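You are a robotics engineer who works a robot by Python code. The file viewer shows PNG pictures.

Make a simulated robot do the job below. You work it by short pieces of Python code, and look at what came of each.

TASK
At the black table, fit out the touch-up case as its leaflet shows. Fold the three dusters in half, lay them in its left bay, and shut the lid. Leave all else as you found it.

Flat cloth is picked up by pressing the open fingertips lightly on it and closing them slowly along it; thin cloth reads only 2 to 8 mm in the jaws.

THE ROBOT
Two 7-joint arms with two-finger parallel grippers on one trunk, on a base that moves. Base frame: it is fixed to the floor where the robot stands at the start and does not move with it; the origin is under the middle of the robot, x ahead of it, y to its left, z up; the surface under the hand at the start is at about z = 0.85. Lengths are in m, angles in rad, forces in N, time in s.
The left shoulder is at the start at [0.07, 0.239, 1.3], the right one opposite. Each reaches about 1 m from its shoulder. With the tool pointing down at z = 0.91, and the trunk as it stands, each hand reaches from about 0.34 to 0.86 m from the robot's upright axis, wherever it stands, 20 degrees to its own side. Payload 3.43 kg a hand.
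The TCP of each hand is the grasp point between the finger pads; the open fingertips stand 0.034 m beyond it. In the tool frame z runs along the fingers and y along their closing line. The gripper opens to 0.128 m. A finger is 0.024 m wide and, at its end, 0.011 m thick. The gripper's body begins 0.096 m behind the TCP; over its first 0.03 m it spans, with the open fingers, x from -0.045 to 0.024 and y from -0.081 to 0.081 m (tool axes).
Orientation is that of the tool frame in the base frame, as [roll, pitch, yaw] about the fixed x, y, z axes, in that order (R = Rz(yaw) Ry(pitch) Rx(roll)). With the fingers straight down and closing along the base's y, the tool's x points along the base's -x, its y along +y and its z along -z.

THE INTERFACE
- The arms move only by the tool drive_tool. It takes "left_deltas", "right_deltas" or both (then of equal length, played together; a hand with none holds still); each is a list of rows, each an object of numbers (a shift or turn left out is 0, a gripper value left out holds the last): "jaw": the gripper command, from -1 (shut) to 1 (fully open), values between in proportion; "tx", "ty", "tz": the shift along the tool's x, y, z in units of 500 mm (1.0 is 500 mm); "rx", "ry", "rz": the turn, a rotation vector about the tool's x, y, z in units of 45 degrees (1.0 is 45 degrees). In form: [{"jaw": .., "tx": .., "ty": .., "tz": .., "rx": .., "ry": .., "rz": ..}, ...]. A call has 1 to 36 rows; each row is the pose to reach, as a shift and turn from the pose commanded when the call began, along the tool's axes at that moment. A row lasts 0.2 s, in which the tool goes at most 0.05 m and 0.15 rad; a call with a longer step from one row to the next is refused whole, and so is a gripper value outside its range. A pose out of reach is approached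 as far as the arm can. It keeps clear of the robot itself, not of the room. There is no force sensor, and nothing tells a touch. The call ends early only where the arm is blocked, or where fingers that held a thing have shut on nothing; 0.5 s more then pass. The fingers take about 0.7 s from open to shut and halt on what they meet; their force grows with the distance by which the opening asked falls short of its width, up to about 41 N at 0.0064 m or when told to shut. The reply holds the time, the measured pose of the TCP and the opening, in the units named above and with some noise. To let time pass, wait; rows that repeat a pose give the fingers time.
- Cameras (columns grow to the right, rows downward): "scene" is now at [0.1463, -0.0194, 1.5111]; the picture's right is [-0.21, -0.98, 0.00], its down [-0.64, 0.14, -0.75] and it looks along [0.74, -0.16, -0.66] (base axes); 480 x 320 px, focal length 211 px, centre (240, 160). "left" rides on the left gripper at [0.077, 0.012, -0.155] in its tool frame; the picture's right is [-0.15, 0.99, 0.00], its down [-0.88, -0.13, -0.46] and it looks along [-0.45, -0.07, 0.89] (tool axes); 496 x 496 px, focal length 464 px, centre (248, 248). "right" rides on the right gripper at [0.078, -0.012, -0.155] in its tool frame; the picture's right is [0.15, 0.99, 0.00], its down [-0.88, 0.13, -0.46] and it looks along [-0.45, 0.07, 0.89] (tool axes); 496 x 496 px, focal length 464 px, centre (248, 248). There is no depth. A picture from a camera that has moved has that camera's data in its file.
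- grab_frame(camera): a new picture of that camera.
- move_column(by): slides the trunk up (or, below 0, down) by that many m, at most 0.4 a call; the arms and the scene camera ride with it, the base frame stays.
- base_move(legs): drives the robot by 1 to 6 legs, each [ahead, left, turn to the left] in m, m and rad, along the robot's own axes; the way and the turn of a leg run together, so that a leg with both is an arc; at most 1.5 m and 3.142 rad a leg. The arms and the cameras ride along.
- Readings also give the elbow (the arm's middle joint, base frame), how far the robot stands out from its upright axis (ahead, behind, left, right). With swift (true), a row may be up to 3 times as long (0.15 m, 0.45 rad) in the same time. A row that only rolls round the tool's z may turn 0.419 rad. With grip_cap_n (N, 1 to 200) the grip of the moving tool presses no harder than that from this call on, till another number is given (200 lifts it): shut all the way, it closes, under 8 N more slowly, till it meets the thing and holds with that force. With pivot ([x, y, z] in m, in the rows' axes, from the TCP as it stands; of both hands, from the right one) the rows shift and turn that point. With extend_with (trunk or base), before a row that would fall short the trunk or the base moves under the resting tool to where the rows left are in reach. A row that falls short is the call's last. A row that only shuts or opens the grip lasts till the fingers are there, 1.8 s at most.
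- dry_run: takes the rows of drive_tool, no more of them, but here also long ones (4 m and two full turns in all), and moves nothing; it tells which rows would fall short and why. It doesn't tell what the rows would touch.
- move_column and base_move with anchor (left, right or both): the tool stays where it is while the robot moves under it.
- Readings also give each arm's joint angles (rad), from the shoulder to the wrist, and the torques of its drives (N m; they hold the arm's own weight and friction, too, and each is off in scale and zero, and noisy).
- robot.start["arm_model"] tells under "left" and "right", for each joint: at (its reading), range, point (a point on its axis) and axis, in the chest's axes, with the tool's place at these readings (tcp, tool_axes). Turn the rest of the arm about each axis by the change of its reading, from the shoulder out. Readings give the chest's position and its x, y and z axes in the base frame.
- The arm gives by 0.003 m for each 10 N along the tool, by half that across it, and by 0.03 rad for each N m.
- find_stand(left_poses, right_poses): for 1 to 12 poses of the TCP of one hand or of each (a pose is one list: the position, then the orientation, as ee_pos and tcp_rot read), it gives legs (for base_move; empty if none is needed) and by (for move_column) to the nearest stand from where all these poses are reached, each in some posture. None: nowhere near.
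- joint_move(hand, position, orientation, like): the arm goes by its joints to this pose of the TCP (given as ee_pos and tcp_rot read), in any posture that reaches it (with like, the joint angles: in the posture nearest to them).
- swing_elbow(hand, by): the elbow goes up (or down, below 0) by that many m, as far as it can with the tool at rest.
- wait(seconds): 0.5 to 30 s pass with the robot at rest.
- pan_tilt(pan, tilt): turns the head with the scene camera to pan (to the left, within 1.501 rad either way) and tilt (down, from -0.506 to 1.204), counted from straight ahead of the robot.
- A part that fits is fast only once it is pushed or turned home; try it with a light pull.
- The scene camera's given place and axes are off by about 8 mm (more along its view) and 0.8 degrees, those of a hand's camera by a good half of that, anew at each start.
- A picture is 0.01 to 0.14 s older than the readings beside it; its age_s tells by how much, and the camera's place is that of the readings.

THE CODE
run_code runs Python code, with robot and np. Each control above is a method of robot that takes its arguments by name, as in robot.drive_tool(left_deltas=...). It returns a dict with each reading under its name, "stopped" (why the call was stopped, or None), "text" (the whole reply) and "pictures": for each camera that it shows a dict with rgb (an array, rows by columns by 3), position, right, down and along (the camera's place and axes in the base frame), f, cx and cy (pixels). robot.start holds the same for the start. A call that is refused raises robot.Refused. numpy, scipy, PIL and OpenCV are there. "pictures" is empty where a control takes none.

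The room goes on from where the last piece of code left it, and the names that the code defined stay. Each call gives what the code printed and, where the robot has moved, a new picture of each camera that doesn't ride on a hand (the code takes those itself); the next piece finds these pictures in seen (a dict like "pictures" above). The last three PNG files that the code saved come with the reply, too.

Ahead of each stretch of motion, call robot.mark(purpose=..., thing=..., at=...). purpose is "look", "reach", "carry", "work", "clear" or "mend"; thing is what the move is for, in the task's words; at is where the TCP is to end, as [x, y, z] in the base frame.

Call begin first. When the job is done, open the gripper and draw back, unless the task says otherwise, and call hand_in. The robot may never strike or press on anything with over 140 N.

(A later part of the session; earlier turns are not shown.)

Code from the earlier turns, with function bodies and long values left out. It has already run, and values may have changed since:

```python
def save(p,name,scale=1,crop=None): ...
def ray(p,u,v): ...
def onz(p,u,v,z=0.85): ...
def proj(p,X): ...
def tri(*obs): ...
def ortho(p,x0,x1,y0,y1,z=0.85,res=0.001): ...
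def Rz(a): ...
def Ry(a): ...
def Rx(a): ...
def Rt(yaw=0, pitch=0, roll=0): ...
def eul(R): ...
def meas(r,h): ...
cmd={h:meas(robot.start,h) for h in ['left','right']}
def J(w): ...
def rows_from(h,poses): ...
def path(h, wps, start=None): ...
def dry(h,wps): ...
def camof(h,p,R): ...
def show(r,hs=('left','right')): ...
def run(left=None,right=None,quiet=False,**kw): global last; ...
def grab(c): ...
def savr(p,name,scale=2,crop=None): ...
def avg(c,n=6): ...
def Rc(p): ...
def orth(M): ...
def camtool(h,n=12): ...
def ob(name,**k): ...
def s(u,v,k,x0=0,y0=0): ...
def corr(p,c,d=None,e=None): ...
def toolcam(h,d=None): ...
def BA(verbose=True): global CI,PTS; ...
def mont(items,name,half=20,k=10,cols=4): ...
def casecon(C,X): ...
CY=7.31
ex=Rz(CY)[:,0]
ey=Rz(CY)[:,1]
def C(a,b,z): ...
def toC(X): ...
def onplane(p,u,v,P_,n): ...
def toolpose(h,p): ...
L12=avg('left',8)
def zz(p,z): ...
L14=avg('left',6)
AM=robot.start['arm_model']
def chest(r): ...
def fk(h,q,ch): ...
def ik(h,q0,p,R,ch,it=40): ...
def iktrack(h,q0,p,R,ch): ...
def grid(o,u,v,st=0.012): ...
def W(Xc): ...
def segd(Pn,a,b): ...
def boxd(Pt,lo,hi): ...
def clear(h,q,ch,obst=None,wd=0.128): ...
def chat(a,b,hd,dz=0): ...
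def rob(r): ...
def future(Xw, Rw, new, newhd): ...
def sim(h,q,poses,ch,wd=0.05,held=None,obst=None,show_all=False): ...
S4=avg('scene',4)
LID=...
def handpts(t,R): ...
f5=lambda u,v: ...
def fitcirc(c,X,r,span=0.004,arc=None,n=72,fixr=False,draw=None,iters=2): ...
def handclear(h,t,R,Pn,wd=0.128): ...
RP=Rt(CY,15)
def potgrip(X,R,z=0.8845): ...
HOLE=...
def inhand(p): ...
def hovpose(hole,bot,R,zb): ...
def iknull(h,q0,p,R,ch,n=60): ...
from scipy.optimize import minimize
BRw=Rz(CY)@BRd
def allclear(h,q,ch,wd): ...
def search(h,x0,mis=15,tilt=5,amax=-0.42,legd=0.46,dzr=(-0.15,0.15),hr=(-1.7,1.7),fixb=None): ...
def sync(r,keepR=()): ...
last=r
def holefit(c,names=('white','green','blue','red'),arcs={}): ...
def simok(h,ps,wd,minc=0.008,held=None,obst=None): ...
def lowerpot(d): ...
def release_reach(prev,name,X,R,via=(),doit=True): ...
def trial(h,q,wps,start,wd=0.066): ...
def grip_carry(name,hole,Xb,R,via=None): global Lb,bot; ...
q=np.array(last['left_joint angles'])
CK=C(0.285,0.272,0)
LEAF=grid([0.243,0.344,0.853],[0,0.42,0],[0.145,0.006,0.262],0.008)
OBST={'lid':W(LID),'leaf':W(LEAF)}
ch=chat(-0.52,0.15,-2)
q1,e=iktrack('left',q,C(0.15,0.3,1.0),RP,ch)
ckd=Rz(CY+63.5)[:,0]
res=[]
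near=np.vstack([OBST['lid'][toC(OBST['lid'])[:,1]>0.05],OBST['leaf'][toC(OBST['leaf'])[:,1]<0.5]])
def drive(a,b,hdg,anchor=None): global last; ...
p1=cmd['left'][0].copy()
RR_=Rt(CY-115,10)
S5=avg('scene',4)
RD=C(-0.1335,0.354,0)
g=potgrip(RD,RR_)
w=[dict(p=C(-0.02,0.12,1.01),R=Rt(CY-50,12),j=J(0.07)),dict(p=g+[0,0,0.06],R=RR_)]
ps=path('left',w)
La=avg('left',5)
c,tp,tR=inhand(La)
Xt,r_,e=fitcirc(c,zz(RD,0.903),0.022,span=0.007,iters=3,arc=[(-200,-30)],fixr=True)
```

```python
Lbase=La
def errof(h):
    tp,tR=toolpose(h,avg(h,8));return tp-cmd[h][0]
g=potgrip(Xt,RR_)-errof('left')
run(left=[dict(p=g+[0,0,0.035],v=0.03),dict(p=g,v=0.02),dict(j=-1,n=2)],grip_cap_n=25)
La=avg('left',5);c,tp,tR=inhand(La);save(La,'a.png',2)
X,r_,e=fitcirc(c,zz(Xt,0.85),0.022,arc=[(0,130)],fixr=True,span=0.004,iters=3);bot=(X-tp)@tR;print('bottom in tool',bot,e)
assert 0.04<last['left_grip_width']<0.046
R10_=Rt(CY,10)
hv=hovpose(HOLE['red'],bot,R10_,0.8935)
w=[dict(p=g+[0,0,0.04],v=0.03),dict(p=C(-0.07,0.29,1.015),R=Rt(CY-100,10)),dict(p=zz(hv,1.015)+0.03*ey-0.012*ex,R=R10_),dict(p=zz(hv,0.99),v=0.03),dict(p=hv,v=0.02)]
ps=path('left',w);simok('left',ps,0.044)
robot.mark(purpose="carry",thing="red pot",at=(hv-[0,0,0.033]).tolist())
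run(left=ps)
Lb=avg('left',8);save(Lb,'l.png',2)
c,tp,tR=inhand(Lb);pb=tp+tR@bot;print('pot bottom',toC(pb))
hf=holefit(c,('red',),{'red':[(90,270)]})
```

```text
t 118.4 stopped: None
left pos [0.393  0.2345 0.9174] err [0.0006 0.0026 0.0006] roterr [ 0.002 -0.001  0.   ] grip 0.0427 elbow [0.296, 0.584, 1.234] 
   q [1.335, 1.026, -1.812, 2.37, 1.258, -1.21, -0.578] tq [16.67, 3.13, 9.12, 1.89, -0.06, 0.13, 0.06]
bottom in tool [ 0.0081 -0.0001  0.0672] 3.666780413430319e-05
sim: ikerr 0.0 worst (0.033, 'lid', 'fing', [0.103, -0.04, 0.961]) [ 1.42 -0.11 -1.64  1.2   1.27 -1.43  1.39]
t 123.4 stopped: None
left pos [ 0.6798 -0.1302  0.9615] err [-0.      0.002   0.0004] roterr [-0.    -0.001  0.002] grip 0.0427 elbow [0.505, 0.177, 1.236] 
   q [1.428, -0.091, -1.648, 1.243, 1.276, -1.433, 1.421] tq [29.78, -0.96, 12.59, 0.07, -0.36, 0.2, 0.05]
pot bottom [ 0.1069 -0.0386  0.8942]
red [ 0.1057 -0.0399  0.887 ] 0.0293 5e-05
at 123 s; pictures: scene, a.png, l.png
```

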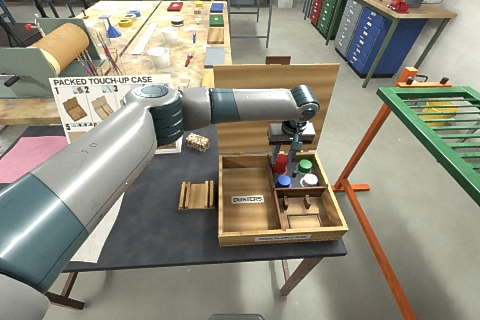

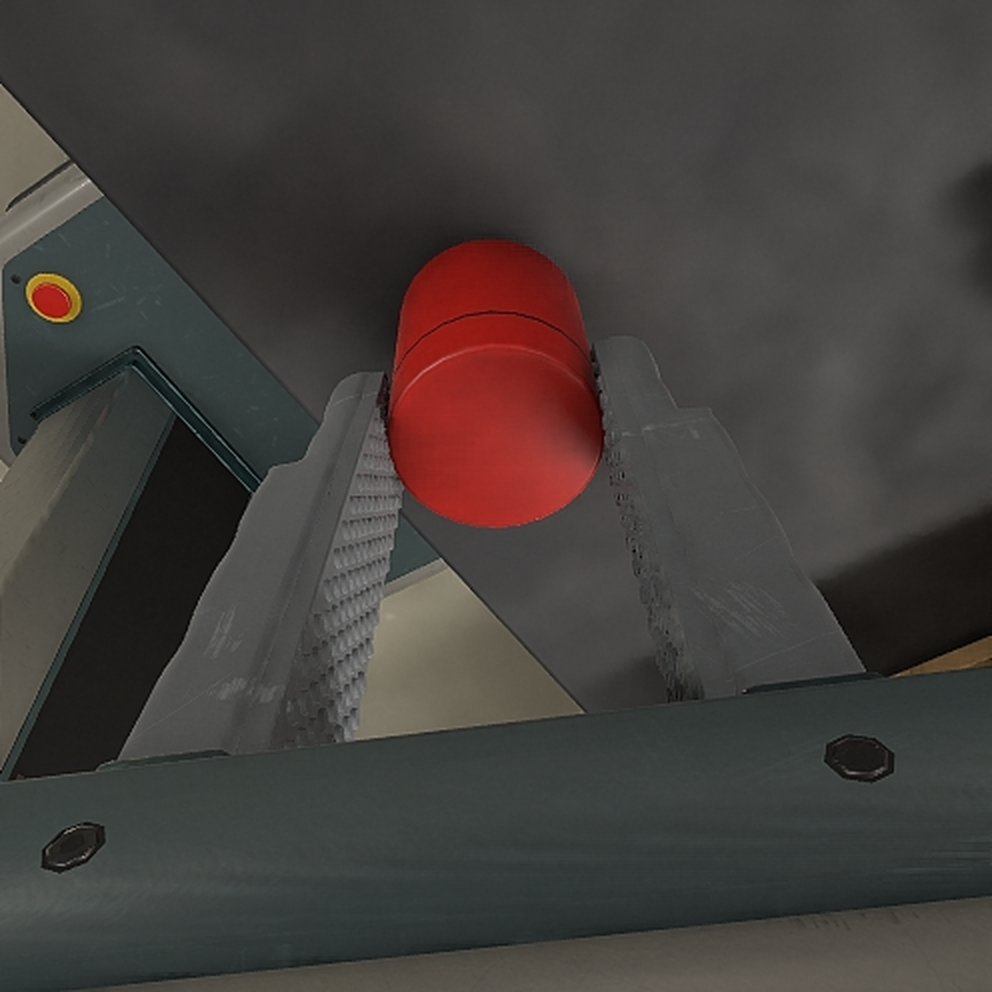

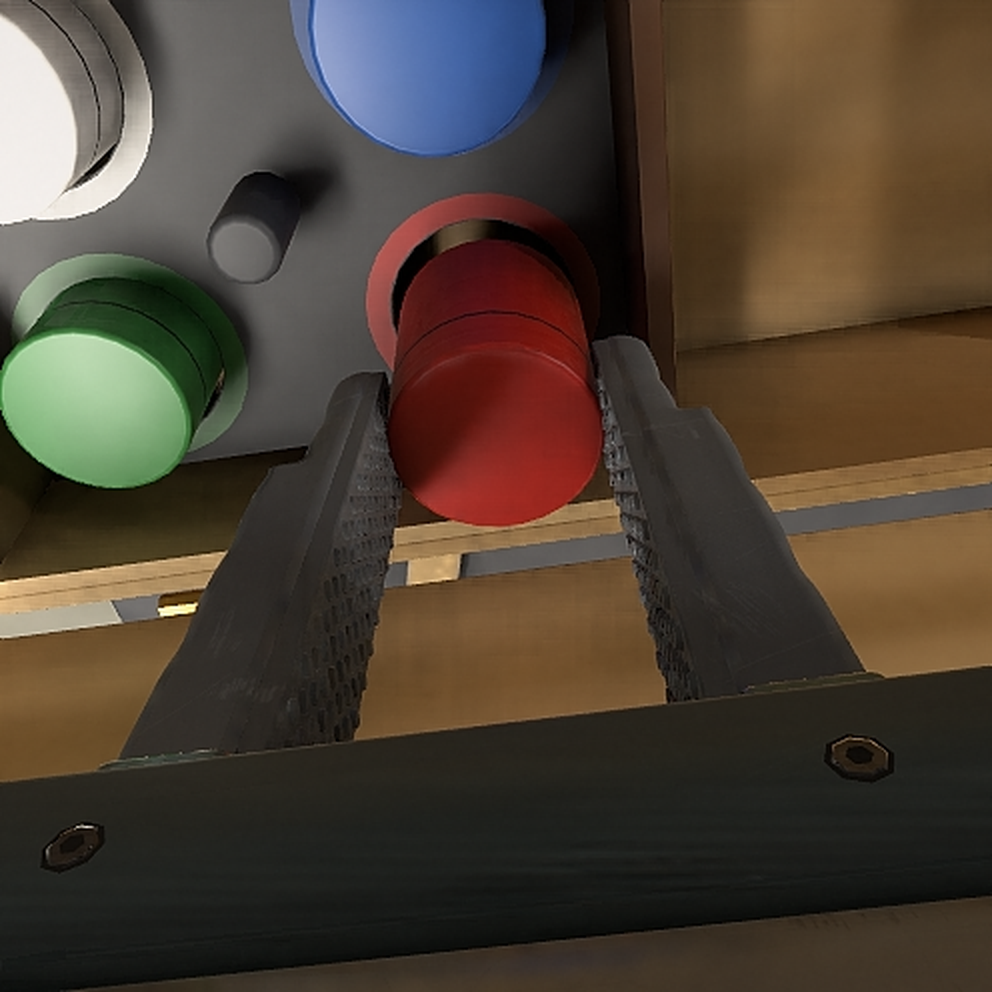

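```python
d=hf['red']-pb;d[2]=0
lowerpot(d+[0.0002,-0.0004,-0.0005])
cmd['left']=(cmd['left'][0]+[0,0.0017,0],cmd['left'][1])
ch=chest(last);q=np.array(last['left_joint angles'])
RK=Rt(CY-116.5,-9);gk=zz(CK,0.864)-RK@[0,0,0.034];print(toC(gk))
q1,e=iktrack('left',q,C(0.1,0.3,0.97),RK,ch)
for a in [0.10,0.14,0.18,0.22,0.25,0.27,0.285]:
    out=[]
    for z in [0.94]:
        best=(-1,)
        for b in np.arange(0.26,0.36,0.005):
            qq,e=iktrack('left',q1,C(a,b,z),RK,ch);cl=clear('left',qq,ch,{'n':near},0.064)['n']
            if cl[1]>best[0]: best=(cl[1],cl[0],round(b,3),z,round(e,4))
        out.append(best)
    print(a,out)
qq,e=iktrack('left',q1,gk,RK,ch);print(clear('left',qq,ch,None,0.064),qq,e)
R_=Rt(CY-90,-9);print(trial('left',q1,[dict(p=C(-0.094,-0.09,0.99),R=R_),dict(p=C(-0.094,-0.09,0.91))],(C(0.1,0.3,0.97),RK,0)))
```

```text
t 124.7 stopped: None
left pos [ 0.679  -0.1324  0.946 ] err [0.     0.0017 0.0004] roterr [-0.001 -0.001  0.002] grip 0.0427 elbow [0.503, 0.174, 1.226] 
   q [1.403, -0.099, -1.658, 1.225, 1.258, -1.419, 1.417] tq [30.3, -1.05, 12.27, 0.7, -0.35, 0.32, -0.05]
t 125.8 stopped: None
left pos [ 0.6795 -0.1325  0.9285] err [0.0005 0.0016 0.0014] roterr [-0.    -0.003  0.002] grip 0.0427 elbow [0.5, 0.171, 1.215] 
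   q [1.377, -0.105, -1.669, 1.204, 1.237, -1.398, 1.41] tq [28.66, -1.74, 11.67, 0.32, -0.16, 0.36, -0.04]
pot bottom [ 0.1064 -0.041   0.8612]
[0.2826 0.2672 0.8976]
0.1 [(0.089, 'body', np.float64(0.355), 0.94, np.float64(0.0))]
0.14 [(0.072, 'fing', np.float64(0.355), 0.94, np.float64(0.0))]
0.18 [(0.047, 'body', np.float64(0.32), 0.94, np.float64(0.0))]
0.22 [(0.035, 'plug', np.float64(0.31), 0.94, np.float64(0.0))]
0.25 [(0.037, 'wrist', np.float64(0.305), 0.94, np.float64(0.0001))]
0.27 [(0.029, 'wrist', np.float64(0.29), 0.94, np.float64(0.0))]
0.285 [(0.024, 'wrist', np.float64(0.275), 0.94, np.float64(0.0))]
{'lid': ('fore', 0.024), 'leaf': ('cam', 0.022)} [ 1.4025  0.1296 -1.7968  0.6391  1.5107 -1.3086 -1.4215] 2.2714136872023264e-05
(np.float64(0.0), 0.046, np.float64(0.09), np.int64(2), array([ 1.4, -0.3, -1.8,  1.4,  1.5, -1.5,  0.2]))
at 126 s; pictures: scene, l.png
```

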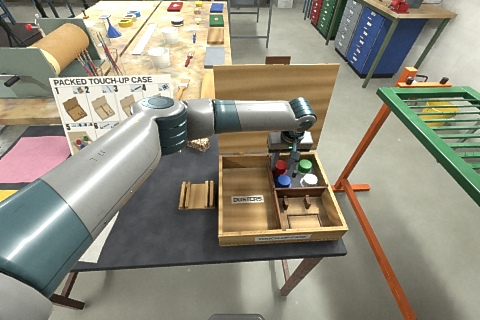

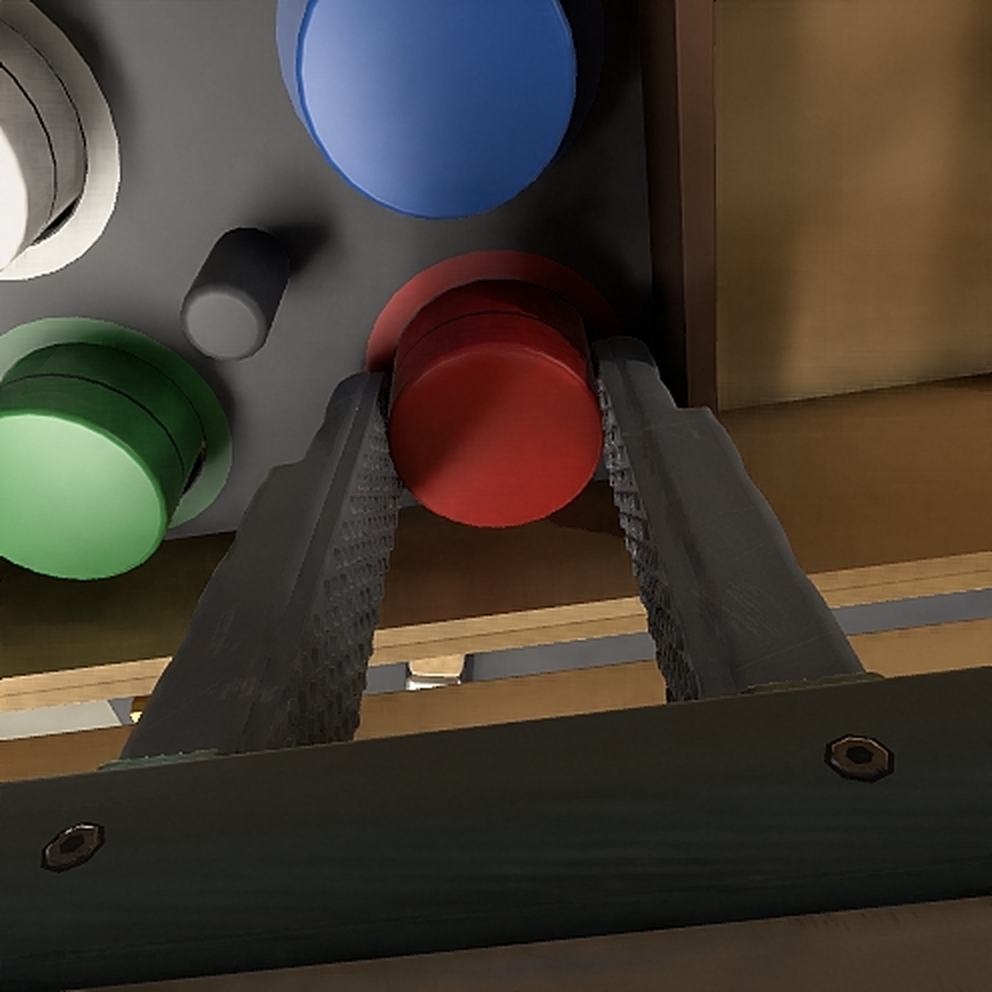

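```python
p1=cmd['left'][0].copy()
w0=[dict(p=p1+[0,0,0.001],j=J(0.049)),dict(n=1)]
w=[dict(p=zz(p1,0.975),v=0.03),dict(p=zz(p1,1.0)-0.03*ex+0.03*ey,j=J(0.066)),dict(p=C(0.05,0.24,1.0),R=Rt(CY-85,-4)),dict(p=C(0.13,0.32,0.975),R=RK),dict(p=C(0.22,0.312,0.95),v=0.035),dict(p=C(0.265,0.292,0.945),v=0.03),dict(p=C(0.282,0.273,0.94),v=0.025)]
simok('left',path('left',w0+w),0.066,minc=0.015)
robot.mark(purpose="clear",thing="red pot",at=zz(p1,0.975).tolist())
run(left=w0,quiet=True)
robot.mark(purpose="reach",thing="cork block",at=gk.tolist())
run(left=w)
Lk=avg('left',5);save(Lk,'a.png',3);print(clear('left',last['left_joint angles'],chest(last),None,0.066))
```

```text
sim: ikerr 0.0001 worst (0.021, 'lid', 'wrist', [0.282, 0.273, 0.94]) [ 1.45  0.18 -1.73  0.74  1.47 -1.38 -1.38]
t 132.4 stopped: None
left pos [0.8184 0.201  0.9403] err [0.0005 0.     0.0003] roterr [ 0.003 -0.003  0.002] grip 0.0658 elbow [0.499, 0.303, 1.245] 
   q [1.457, 0.201, -1.733, 0.785, 1.47, -1.389, -1.363] tq [36.09, 0.55, 8.35, -1.11, -0.24, 0.2, -0.05]
{'lid': ('wrist', 0.019), 'leaf': ('cam', 0.033)}
at 132 s; pictures: scene, a.png
```

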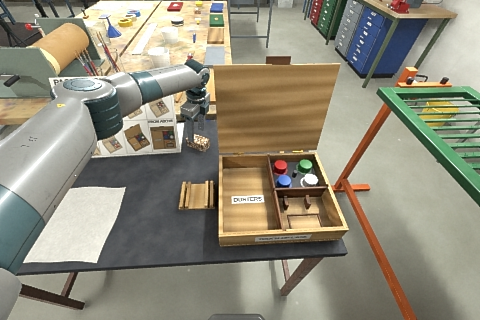

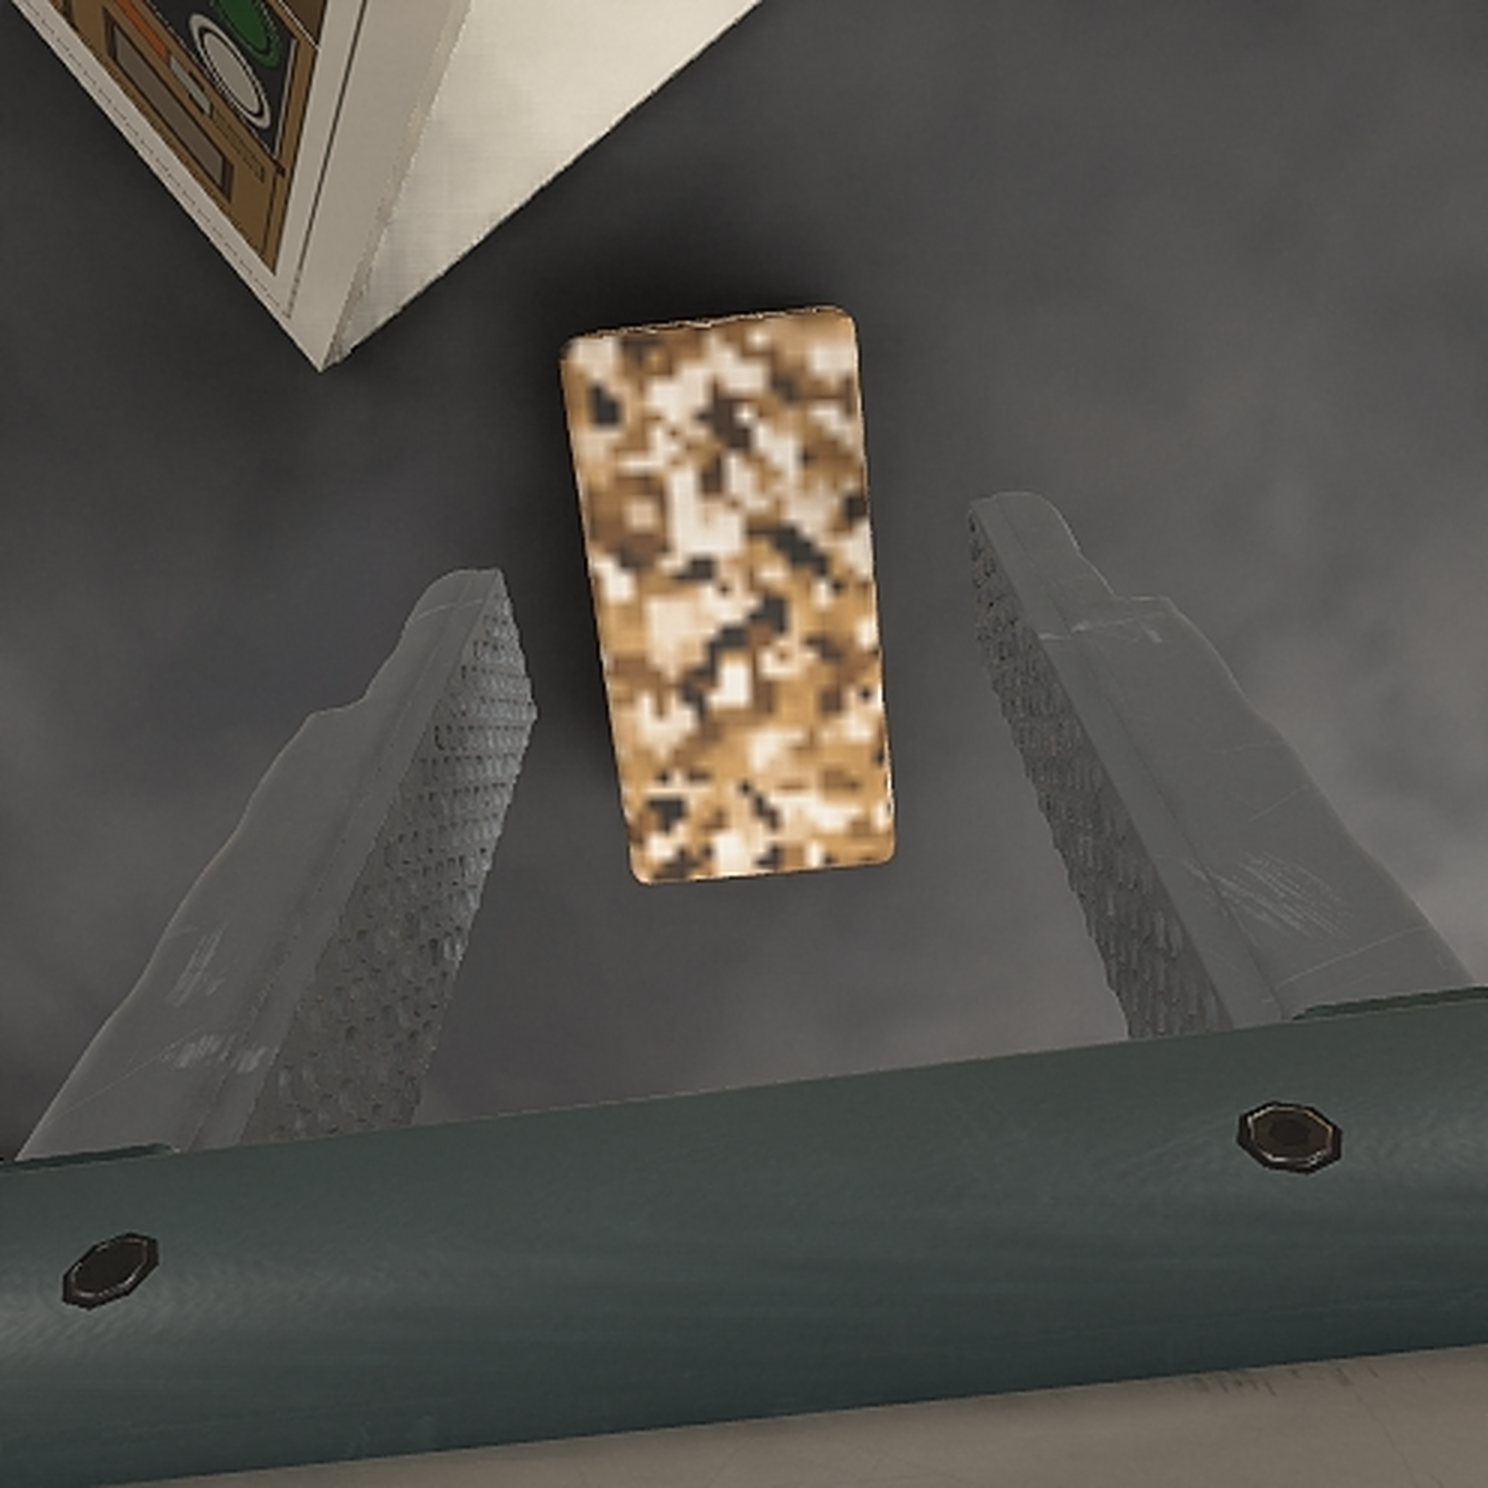

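```python
c,tp,tR=inhand(Lk)
prs=[((557,338),(544,502)),((853,303),(529,565)),((897,862),(381,533)),((635,886),(392,477))]
Q=np.array([tri((c,a[0]/3,a[1]/3),(CI['L0'],b[0]/2,b[1]/2))[0] for a,b in prs]);print(toC(Q))
zc=Q[:,2].mean()
for z in [0.88,0.885,0.89]:
    Q=np.array([onz(c,a[0]/3,a[1]/3,z) for a,b in prs]);L=(Q[0]+Q[1]-Q[2]-Q[3])/2;Wd=(Q[1]+Q[2]-Q[0]-Q[3])/2
    print(z,toC(Q.mean(0)),np.linalg.norm(L),np.linalg.norm(Wd),np.degrees(np.arctan2(L[1],L[0]))-CY)
# frame in the case: inner and outer edges, rim height
mont([(L14,85,145),(L14,145,320),(L14,52,330),(L12,42,128)],'a.png',half=20,k=10)
print('frame',[toC(tri((CI['L12'],*a),(CI['R1'],*b))[0]) for a,b in [((123/3,388/3),s(730,400,5,160)),((382/3,348/3),s(715,621,5,160)),((494/3,783/3),s(324,613,5,160)),((272/3,813/3),s(325,394,5,160))]])
```

```text
[[0.284  0.3237 0.89  ]
 [0.3229 0.3033 0.89  ]
 [0.279  0.2234 0.8862]
 [0.2421 0.2454 0.8935]]
0.88 [0.2804 0.2733 0.88  ] 0.09338255888633488 0.04618595225711228 60.99753144698718
0.885 [0.2812 0.2741 0.885 ] 0.09130897689413704 0.04516038217170229 60.99753144698714
0.89 [0.2819 0.275  0.89  ] 0.08923539490193919 0.04413481208629236 60.99753144698714
frame [array([-0.1216, -0.037 ,  0.8655]), array([-0.0681, -0.0371,  0.865 ]), array([-0.0685, -0.1366,  0.8653]), array([-0.1212, -0.136 ,  0.8661])]
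at 132 s; pictures: a.png
```

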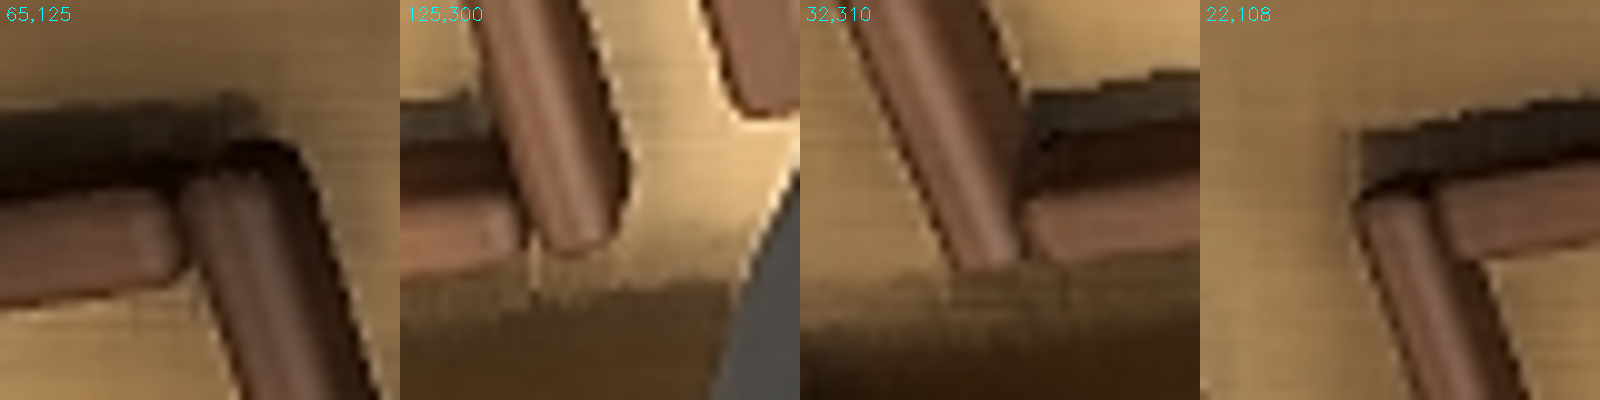

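```python
RK=Rt(CY-119,-9);CK=C(0.2819,0.275,0);gk=zz(CK,0.872)-RK@[-0.002,0,0.034]-errof('left')
ps=path('left',[dict(p=gk,R=RK,v=0.015)]);simok('left',ps,0.066,minc=0.012)
run(left=ps+path('left',[dict(j=-1,n=2)],ps[-1]),grip_cap_n=25)
Lk2=avg('left',5);c,tp,tR=inhand(Lk2);save(Lk2,'a.png',2)
ckb=(zz(CK,0.85)-tp)@tR;print('bottom centre in tool',ckb)
assert 0.04<last['left_grip_width']<0.047
RKp=Rt(CY-90,-9);FR=C(-0.0948,-0.0867,0)
hv=zz(FR,0.875)-RKp@ckb
w=[dict(p=gk+[0,0,0.025],v=0.015),dict(p=C(0.262,0.294,0.945),v=0.03),dict(p=C(0.22,0.312,0.955),v=0.03),dict(p=C(0.12,0.32,0.985)),dict(p=C(0.03,0.24,1.005)),dict(p=zz(hv,1.0)+0.02*ey,R=RKp),dict(p=zz(hv,0.975),v=0.03),dict(p=hv,v=0.02)]
ps=path('left',w);simok('left',ps,0.045,minc=0.012)
robot.mark(purpose="carry",thing="cork block",at=(hv-[0,0,0.014]).tolist())
run(left=ps)
Lb=avg('left',8);save(Lb,'l.png',3)
```

```text
sim: ikerr 0.0 worst (0.022, 'lid', 'wrist', [0.281, 0.273, 0.928]) [ 1.4   0.18 -1.74  0.73  1.45 -1.33 -1.42]
t 134.9 stopped: None
left pos [0.8156 0.1993 0.9051] err [ 0.0008  0.0001 -0.0002] roterr [-0.001 -0.     0.002] grip 0.0439 elbow [0.497, 0.299, 1.224] 
   q [1.407, 0.194, -1.733, 0.771, 1.435, -1.34, -1.398] tq [34.95, -0.07, 8.17, -0.75, -0.11, -0.15, 0.01]
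bottom centre in tool [-0.0053 -0.0005  0.0555]
sim: ikerr 0.0 worst (0.019, 'lid', 'wrist', [0.279, 0.272, 0.93]) [ 1.39 -0.3  -1.75  1.39  1.45 -1.57  0.19]
t 140.5 stopped: None
left pos [ 0.4906 -0.2067  0.9311] err [-0.0002  0.0005  0.0005] roterr [ 0.    -0.007  0.007] grip 0.0439 elbow [0.486, 0.095, 1.225] 
   q [1.396, -0.288, -1.758, 1.41, 1.454, -1.555, 0.201] tq [25.09, -3.17, 12.13, -0.37, 0.07, -0.02, -0.01]
at 140 s; pictures: scene, a.png, l.png
```

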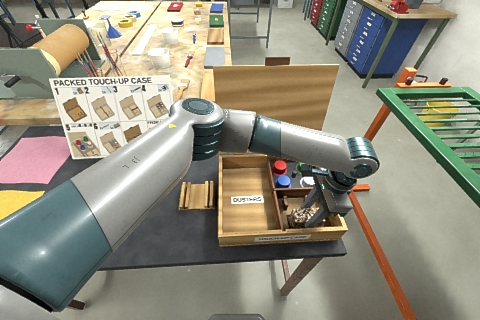

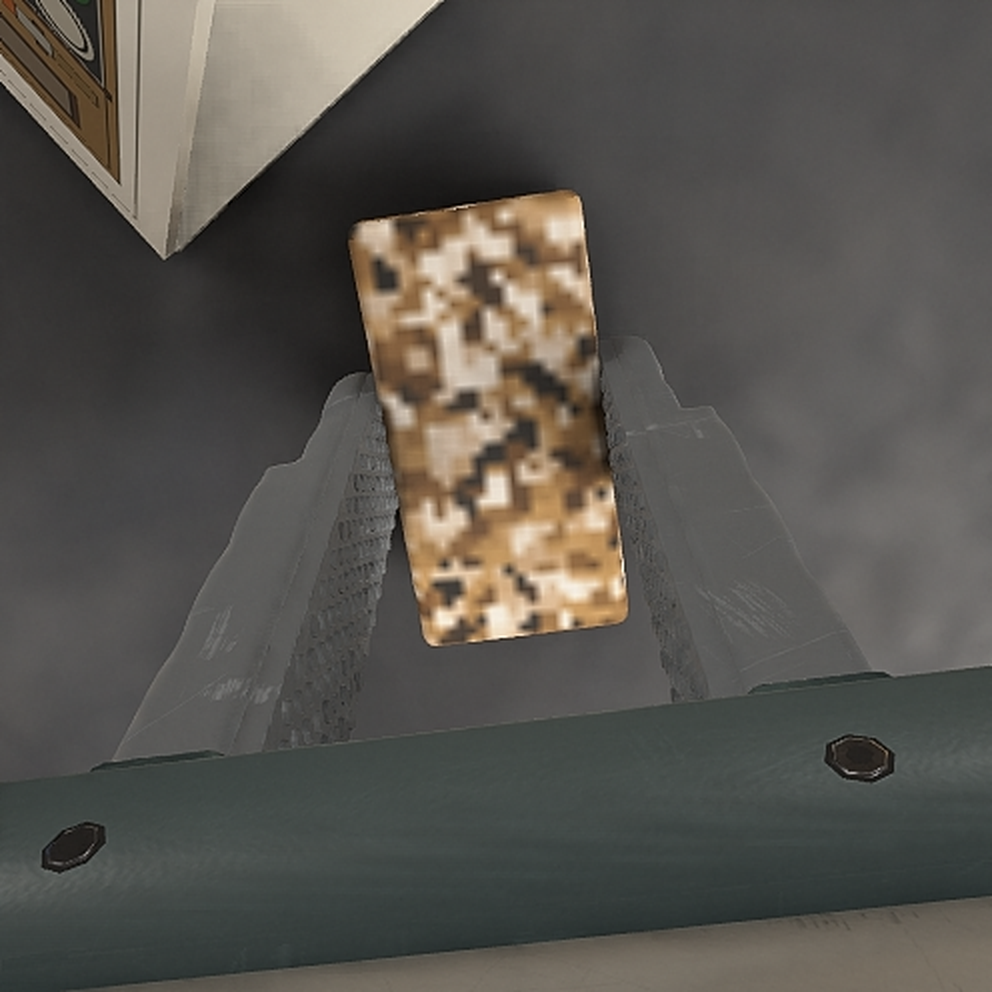

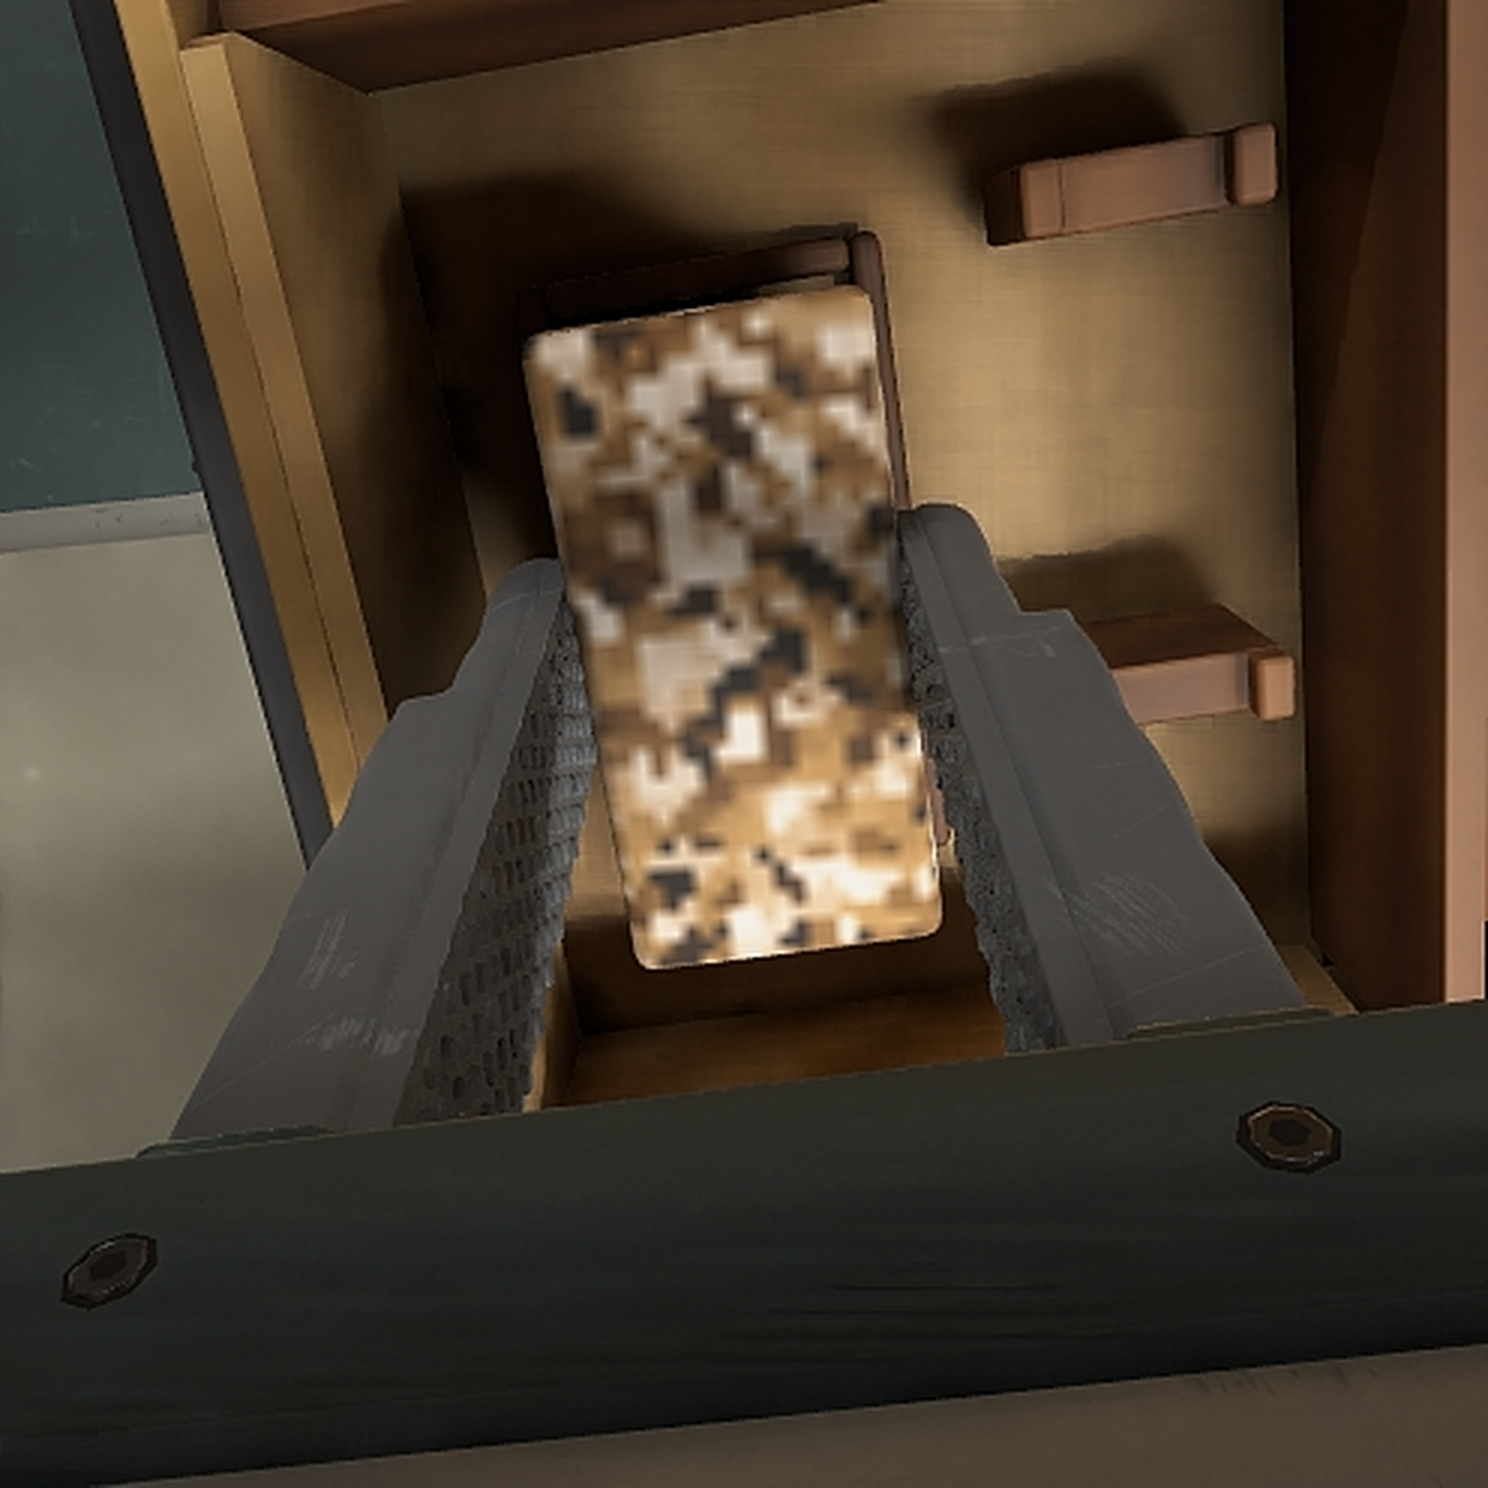

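```python
c,tp,tR=inhand(Lb);zb=(tp+tR@ckb)[2]
Q=np.array([onz(c,u/3,v/3,zb+0.04) for u,v in [(520,337),(872,281),(944,933),(639,973)]]);print(toC(Q),toC(Q.mean(0)))
f1=toC(onz(c,864/3,250/3,0.8665));f2=toC(onz(c,533/3,300/3,0.8665));print(f1,f2,'inner corner',toC(onz(c,851/3,272/3,0.8665)))
tgt=np.array([(f1[0]+f2[0])/2,f1[1]-0.0497]);d=tgt-toC(Q.mean(0))[:2];print(tgt,d)
print('rests',[toC(onz(c,u/3,v/3,0.895)) for u,v in [(1044,200),(1254,165),(1274,686)]])
assert np.abs(d).max()<0.003
p1=cmd['left'][0]+d[0]*ex+d[1]*ey
run(left=[dict(p=p1-[0,0,0.004],R=Rt(CY-89.7,-9)),dict(p=p1-[0,0,zb-0.8595],v=0.004)])
Lc=avg('left',5);c,tp,tR=inhand(Lc);print(toC(tp+tR@ckb));save(Lc,'l.png',2)
```

```text
[[-0.1149 -0.0421  0.9159]
 [-0.0708 -0.0423  0.9159]
 [-0.0718 -0.131   0.9159]
 [-0.1158 -0.131   0.9159]] [-0.0933 -0.0866  0.9159]
[-0.0682 -0.0379  0.8665] [-0.1205 -0.0372  0.8665] inner corner [-0.0706 -0.0408  0.8665]
[-0.0944 -0.0876] [-0.001 -0.001]
rests [array([-0.0454, -0.0357,  0.895 ]), array([-0.0176, -0.0357,  0.895 ]), array([-0.0176, -0.1083,  0.895 ])]
t 141.7 stopped: None
left pos [ 0.4896 -0.2079  0.916 ] err [-0.0003  0.0004  0.0018] roterr [0.001 0.002 0.004] grip 0.0439 elbow [0.483, 0.09, 1.216] 
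   q [1.372, -0.3, -1.777, 1.382, 1.44, -1.548, 0.199] tq [23.52, -2.26, 11.3, 0.01, 0.03, 0.26, -0.11]
[-0.0954 -0.0868  0.8608]
at 142 s; pictures: scene, l.png
```

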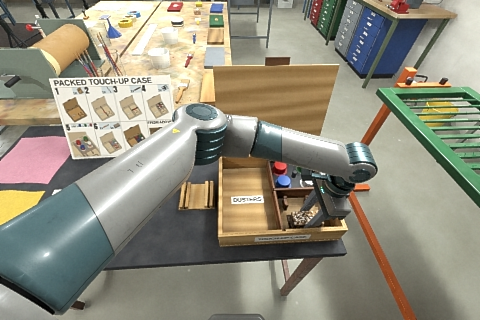

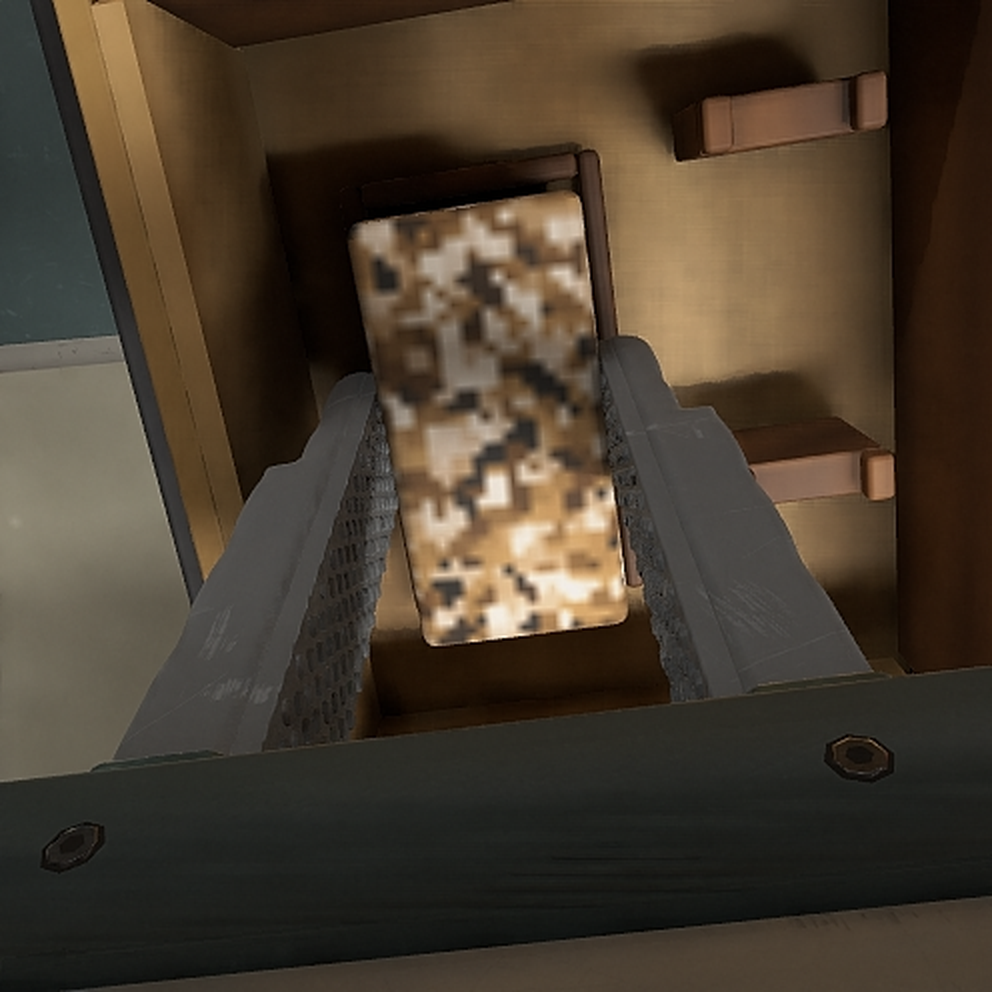

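```python
c=corr(Lbase,'left');cp,cR=chest(last);hd=np.degrees(np.arctan2(cR[1,0],cR[0,0]));o=zz(cp,0)-Rz(hd)@[0.0052,0,0]
for z in [0.2,0.27,0.34]:
    print(z,[((onz(c,u/2,v/2,z)-o)@Rz(hd))[:2].round(3).tolist() for u,v in [(178,149),(34,253),(37,410),(337,565),(467,496),(148,320)]])
c=corr(S5,'scene')
print('rack far foot end',toC(onz(c,1108/3,562/3,0.03)),'bar',toC(onz(c,1230/3,955/3,0.04)))
print('green corner',toC(tri((c,1134/3,267/3),(CI['S0'],915/3,320/3),(CI['S4'],1318/3,328/3))[0]),'near corner',toC(onz(CI['S0'],1318/3,640/3,1.0)))
cs=corr(seen['scene'],'scene')
xr=np.array([0.85,1.281,-1.2337,1.1071,-1.0446,1.5091,0.8,-0.42,0.1451,0.6,0,0.027])
def search2(x0,mis,tilt,dzr,legd=0.42,amax=-0.40,s0=0.045):
    h='right';rg=np.array(AM[h]['range']);tgt=C(0.333,-0.106,0.857)-s0*BRw
    def cons(x):
        ch_=chat(x[7],x[8],np.degrees(x[9]),x[10]);t,R,cl=allclear(h,x[:7],ch_,0.05);d=t+0.03*R[:,2]-tgt
        return np.concatenate([cl-x[11],0.001-d,0.001+d,[np.sin(np.radians(mis))**2-(R[:,1]@BRw)**2,np.sin(np.radians(tilt))**2-(R[2,1])**2,-R[2,2]-0.8,np.hypot(x[7]+0.15,x[8]+0.15)-legd]])
    b=[(rg[i,0]+0.15,rg[i,1]-0.15) for i in range(7)]+[(-0.8,amax),(-0.1,0.6),(-1.7,1.7),dzr,(-0.1,0.06)];b[3]=(0.45,2.4)
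    r=minimize(lambda x:-x[11]+0.002*x[9]**2,x0,method='SLSQP',bounds=b,constraints=dict(type='ineq',fun=cons),options=dict(maxiter=200))
    t,R,cl=allclear(h,r.x[:7],chat(r.x[7],r.x[8],np.degrees(r.x[9]),r.x[10]),0.05)
    return r.x.round(3),round(cons(r.x).min(),4),toC(t).round(3),(Rz(-CY)@R[:,2]).round(2),(Rz(-CY)@R[:,0]).round(2),cl[:7].round(3)
for mis,tilt,dzr in [(10,3,(-0.001,0)),(20,3,(-0.001,0)),(20,8,(-0.001,0)),(15,3,(-0.1,0))]:
  for q7 in [0.8,-2.3]:
    x0=xr.copy();x0[6]=q7;print(mis,tilt,*search2(x0,mis,tilt,dzr))
```

```text
0.2 [[0.061, 0.234], [-0.134, 0.23], [-0.272, 0.096], [-0.122, -0.272], [0.08, -0.265], [-0.087, 0.115]]
0.27 [[0.09, 0.241], [-0.09, 0.237], [-0.218, 0.113], [-0.08, -0.226], [0.107, -0.22], [-0.048, 0.131]]
0.34 [[0.118, 0.247], [-0.047, 0.244], [-0.164, 0.13], [-0.037, -0.181], [0.134, -0.175], [-0.008, 0.147]]
rack far foot end [ 0.5717 -1.0169  0.03  ] bar [-0.3037 -0.8266  0.04  ]
green corner [ 0.2851 -0.4018  1.1049] near corner [-0.2543 -0.5301  1.    ]
10 3 [ 0.8    1.257 -1.093  1.157 -1.247  1.565  0.785 -0.4    0.187  0.541 -0.001  0.009] -0.0 [ 0.302 -0.102  0.884] [-0.42  0.27 -0.87] [ 0.79 -0.37 -0.5 ] [0.098 0.194 0.102 0.133 0.009 0.009 0.073]
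10 3 [ 0.873  1.231 -1.17   1.143 -1.242  1.564 -2.358 -0.4    0.187  0.519 -0.001  0.009] -0.0 [ 0.302 -0.102  0.884] [-0.42  0.27 -0.87] [-0.79  0.37  0.5 ] [0.116 0.075 0.158 0.133 0.009 0.009 0.073]
20 3 [ 0.854  1.27  -1.212  1.103 -1.098  1.513  0.85  -0.4    0.187  0.534 -0.001  0.021] -0.0 [ 0.301 -0.105  0.883] [-0.42  0.37 -0.83] [ 0.68 -0.48 -0.55] [0.091 0.19  0.102 0.133 0.021 0.021 0.078]
20 3 [ 0.853  1.27  -1.211  1.103 -1.098  1.514 -2.292 -0.4    0.187  0.534 -0.001  0.021] -0.0 [ 0.301 -0.105  0.883] [-0.42  0.37 -0.83] [-0.68  0.48  0.55] [0.106 0.078 0.154 0.133 0.021 0.021 0.079]
20 8 [ 0.84   1.271 -1.212  1.086 -1.026  1.481  0.763 -0.4    0.187  0.521 -0.001  0.031] -0.0 [ 0.3   -0.107  0.882] [-0.39  0.44 -0.81] [ 0.7  -0.43 -0.57] [0.09  0.188 0.099 0.129 0.031 0.034 0.089]
20 8 [ 0.84   1.269 -1.21   1.085 -1.029  1.484 -2.378 -0.4    0.187  0.519 -0.001  0.031] -0.0 [ 0.301 -0.107  0.882] [-0.39  0.44 -0.81] [-0.7   0.43  0.57] [0.106 0.073 0.151 0.129 0.031 0.034 0.089]
15 3 [ 1.006  1.304 -1.14   1.22  -1.173  1.714  0.939 -0.4    0.187  0.509 -0.1    0.027] -0.0 [ 0.302 -0.104  0.883] [-0.44  0.32 -0.84] [ 0.73 -0.42 -0.54] [0.097 0.195 0.104 0.137 0.027 0.027 0.081]
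15 3 [ 1.009  1.301 -1.141  1.22  -1.174  1.715 -2.202 -0.4    0.187  0.507 -0.1    0.027] -0.0 [ 0.302 -0.104  0.883] [-0.44  0.32 -0.84] [-0.73  0.42  0.54] [0.113 0.079 0.158 0.137 0.027 0.027 0.082]
at 142 s; pictures: none, as the robot has not moved
```

```python
c5=corr(S5,'scene')
print(tri((c5,1133/3,268/3),(CI['S0'],914/3,318/3)));print(toC(tri((c5,1133/3,268/3),(CI['S0'],914/3,318/3))[0]))
def plane_of(c,a,b):
    o,d1=ray(c,*a);_,d2=ray(c,*b);n=np.cross(d1,d2);return o,n/np.linalg.norm(n)
for cc,a,b in [(c5,(1130/3,276/3),(1440/3,618/3)),(CI['S3'],(1312/3,3/3),(1440/3,245/3)),(CI['S4'],(1305/3,375/3),(1440/3,478/3))]:
    o_,n_=plane_of(cc,a,b);print([toC(onplane(CI['S0'],u/3,v/3,o_,n_)) for u,v in [(913,328),(1316,648)]])
# L16/L17 saw the green edge too
o_,n_=plane_of(CI['L16'],(545/3,1072/3),(1040/3,1015/3));print('L16',[toC(onplane(CI['S0'],u/3,v/3,o_,n_)) for u,v in [(913,328),(1316,648)]])
print('foot',toC(onz(CI['R1'],433/3,757/3,0.04)))
```

```text
(array([ 1.1873, -0.6359,  0.9534]), [0.0017, 0.0017])
[ 0.542  -0.6041  0.9534]
[array([ 0.3483, -0.4539,  1.0503]), array([-0.2118, -0.7401,  0.8311])]
[array([ 0.5517, -0.6144,  0.9279]), array([-0.2399, -0.6115,  0.9293])]
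[array([ 0.8896, -0.8811,  0.7246]), array([-0.3435, -0.1365,  1.2919])]
L16 [array([ 0.4539, -0.5372,  0.9868]), array([-0.2544, -0.545 ,  0.9801])]
foot [ 0.5594 -0.4582  0.04  ]
at 142 s; pictures: none, as the robot has not moved
```

```python
for mis,tilt,amax in [(10,3,-0.36),(15,3,-0.36),(20,3,-0.36),(15,3,-0.33),(20,3,-0.33),(15,6,-0.33),(15,3,-0.30)]:
    x0=xr.copy();print(mis,tilt,amax,*search2(x0,mis,tilt,(-0.001,0),legd=0.40,amax=amax))
print(last['right_joint angles'],toC(last['right_ee_pos']))
```

```text
10 3 -0.36 [ 0.79   1.261 -1.099  1.298 -1.258  1.538  0.86  -0.36   0.19   0.482 -0.001  0.026] -0.0 [ 0.302 -0.102  0.884] [-0.43  0.27 -0.86] [ 0.78 -0.37 -0.5 ] [0.099 0.195 0.103 0.135 0.026 0.026 0.081]
15 3 -0.36 [ 0.863  1.251 -1.2    1.262 -1.185  1.511  0.891 -0.36   0.19   0.464 -0.001  0.032] -0.0 [ 0.302 -0.103  0.883] [-0.43  0.32 -0.84] [ 0.73 -0.42 -0.53] [0.096 0.194 0.103 0.136 0.032 0.032 0.084]
20 3 -0.36 [ 0.851  1.269 -1.217  1.237 -1.11   1.485  0.916 -0.36   0.19   0.471 -0.001  0.039] -0.0 [ 0.302 -0.105  0.883] [-0.43  0.37 -0.82] [ 0.68 -0.47 -0.57] [0.093 0.192 0.104 0.136 0.039 0.039 0.087]
15 3 -0.33 [ 0.859  1.254 -1.206  1.335 -1.197  1.502  0.91  -0.33   0.207  0.414 -0.001  0.037] -0.0 [ 0.302 -0.103  0.883] [-0.43  0.32 -0.84] [ 0.73 -0.42 -0.54] [0.096 0.195 0.104 0.136 0.037 0.037 0.086]
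20 3 -0.33 [ 0.833  1.247 -1.184  1.288 -1.138  1.506  0.932 -0.33   0.207  0.409 -0.001  0.044] -0.0 [ 0.302 -0.105  0.882] [-0.44  0.38 -0.81] [ 0.67 -0.46 -0.58] [0.095 0.195 0.106 0.139 0.044 0.044 0.088]
15 6 -0.33 [ 0.811  1.29  -1.186  1.322 -1.131  1.473  0.837 -0.33   0.207  0.434 -0.001  0.043] -0.0 [ 0.302 -0.105  0.883] [-0.43  0.37 -0.82] [ 0.73 -0.39 -0.56] [0.098 0.195 0.104 0.137 0.043 0.043 0.089]
15 3 -0.3 [ 0.854  1.259 -1.213  1.406 -1.208  1.493  0.929 -0.3    0.221  0.367 -0.001  0.043] -0.0 [ 0.302 -0.104  0.883] [-0.44  0.32 -0.84] [ 0.73 -0.42 -0.54] [0.097 0.196 0.104 0.137 0.043 0.043 0.087]
[-0.246, 1.887, 0.625, 1.749, -1.159, 1.937, -2.765] [-0.1343 -0.4321  1.3099]
at 142 s; pictures: none, as the robot has not moved
```

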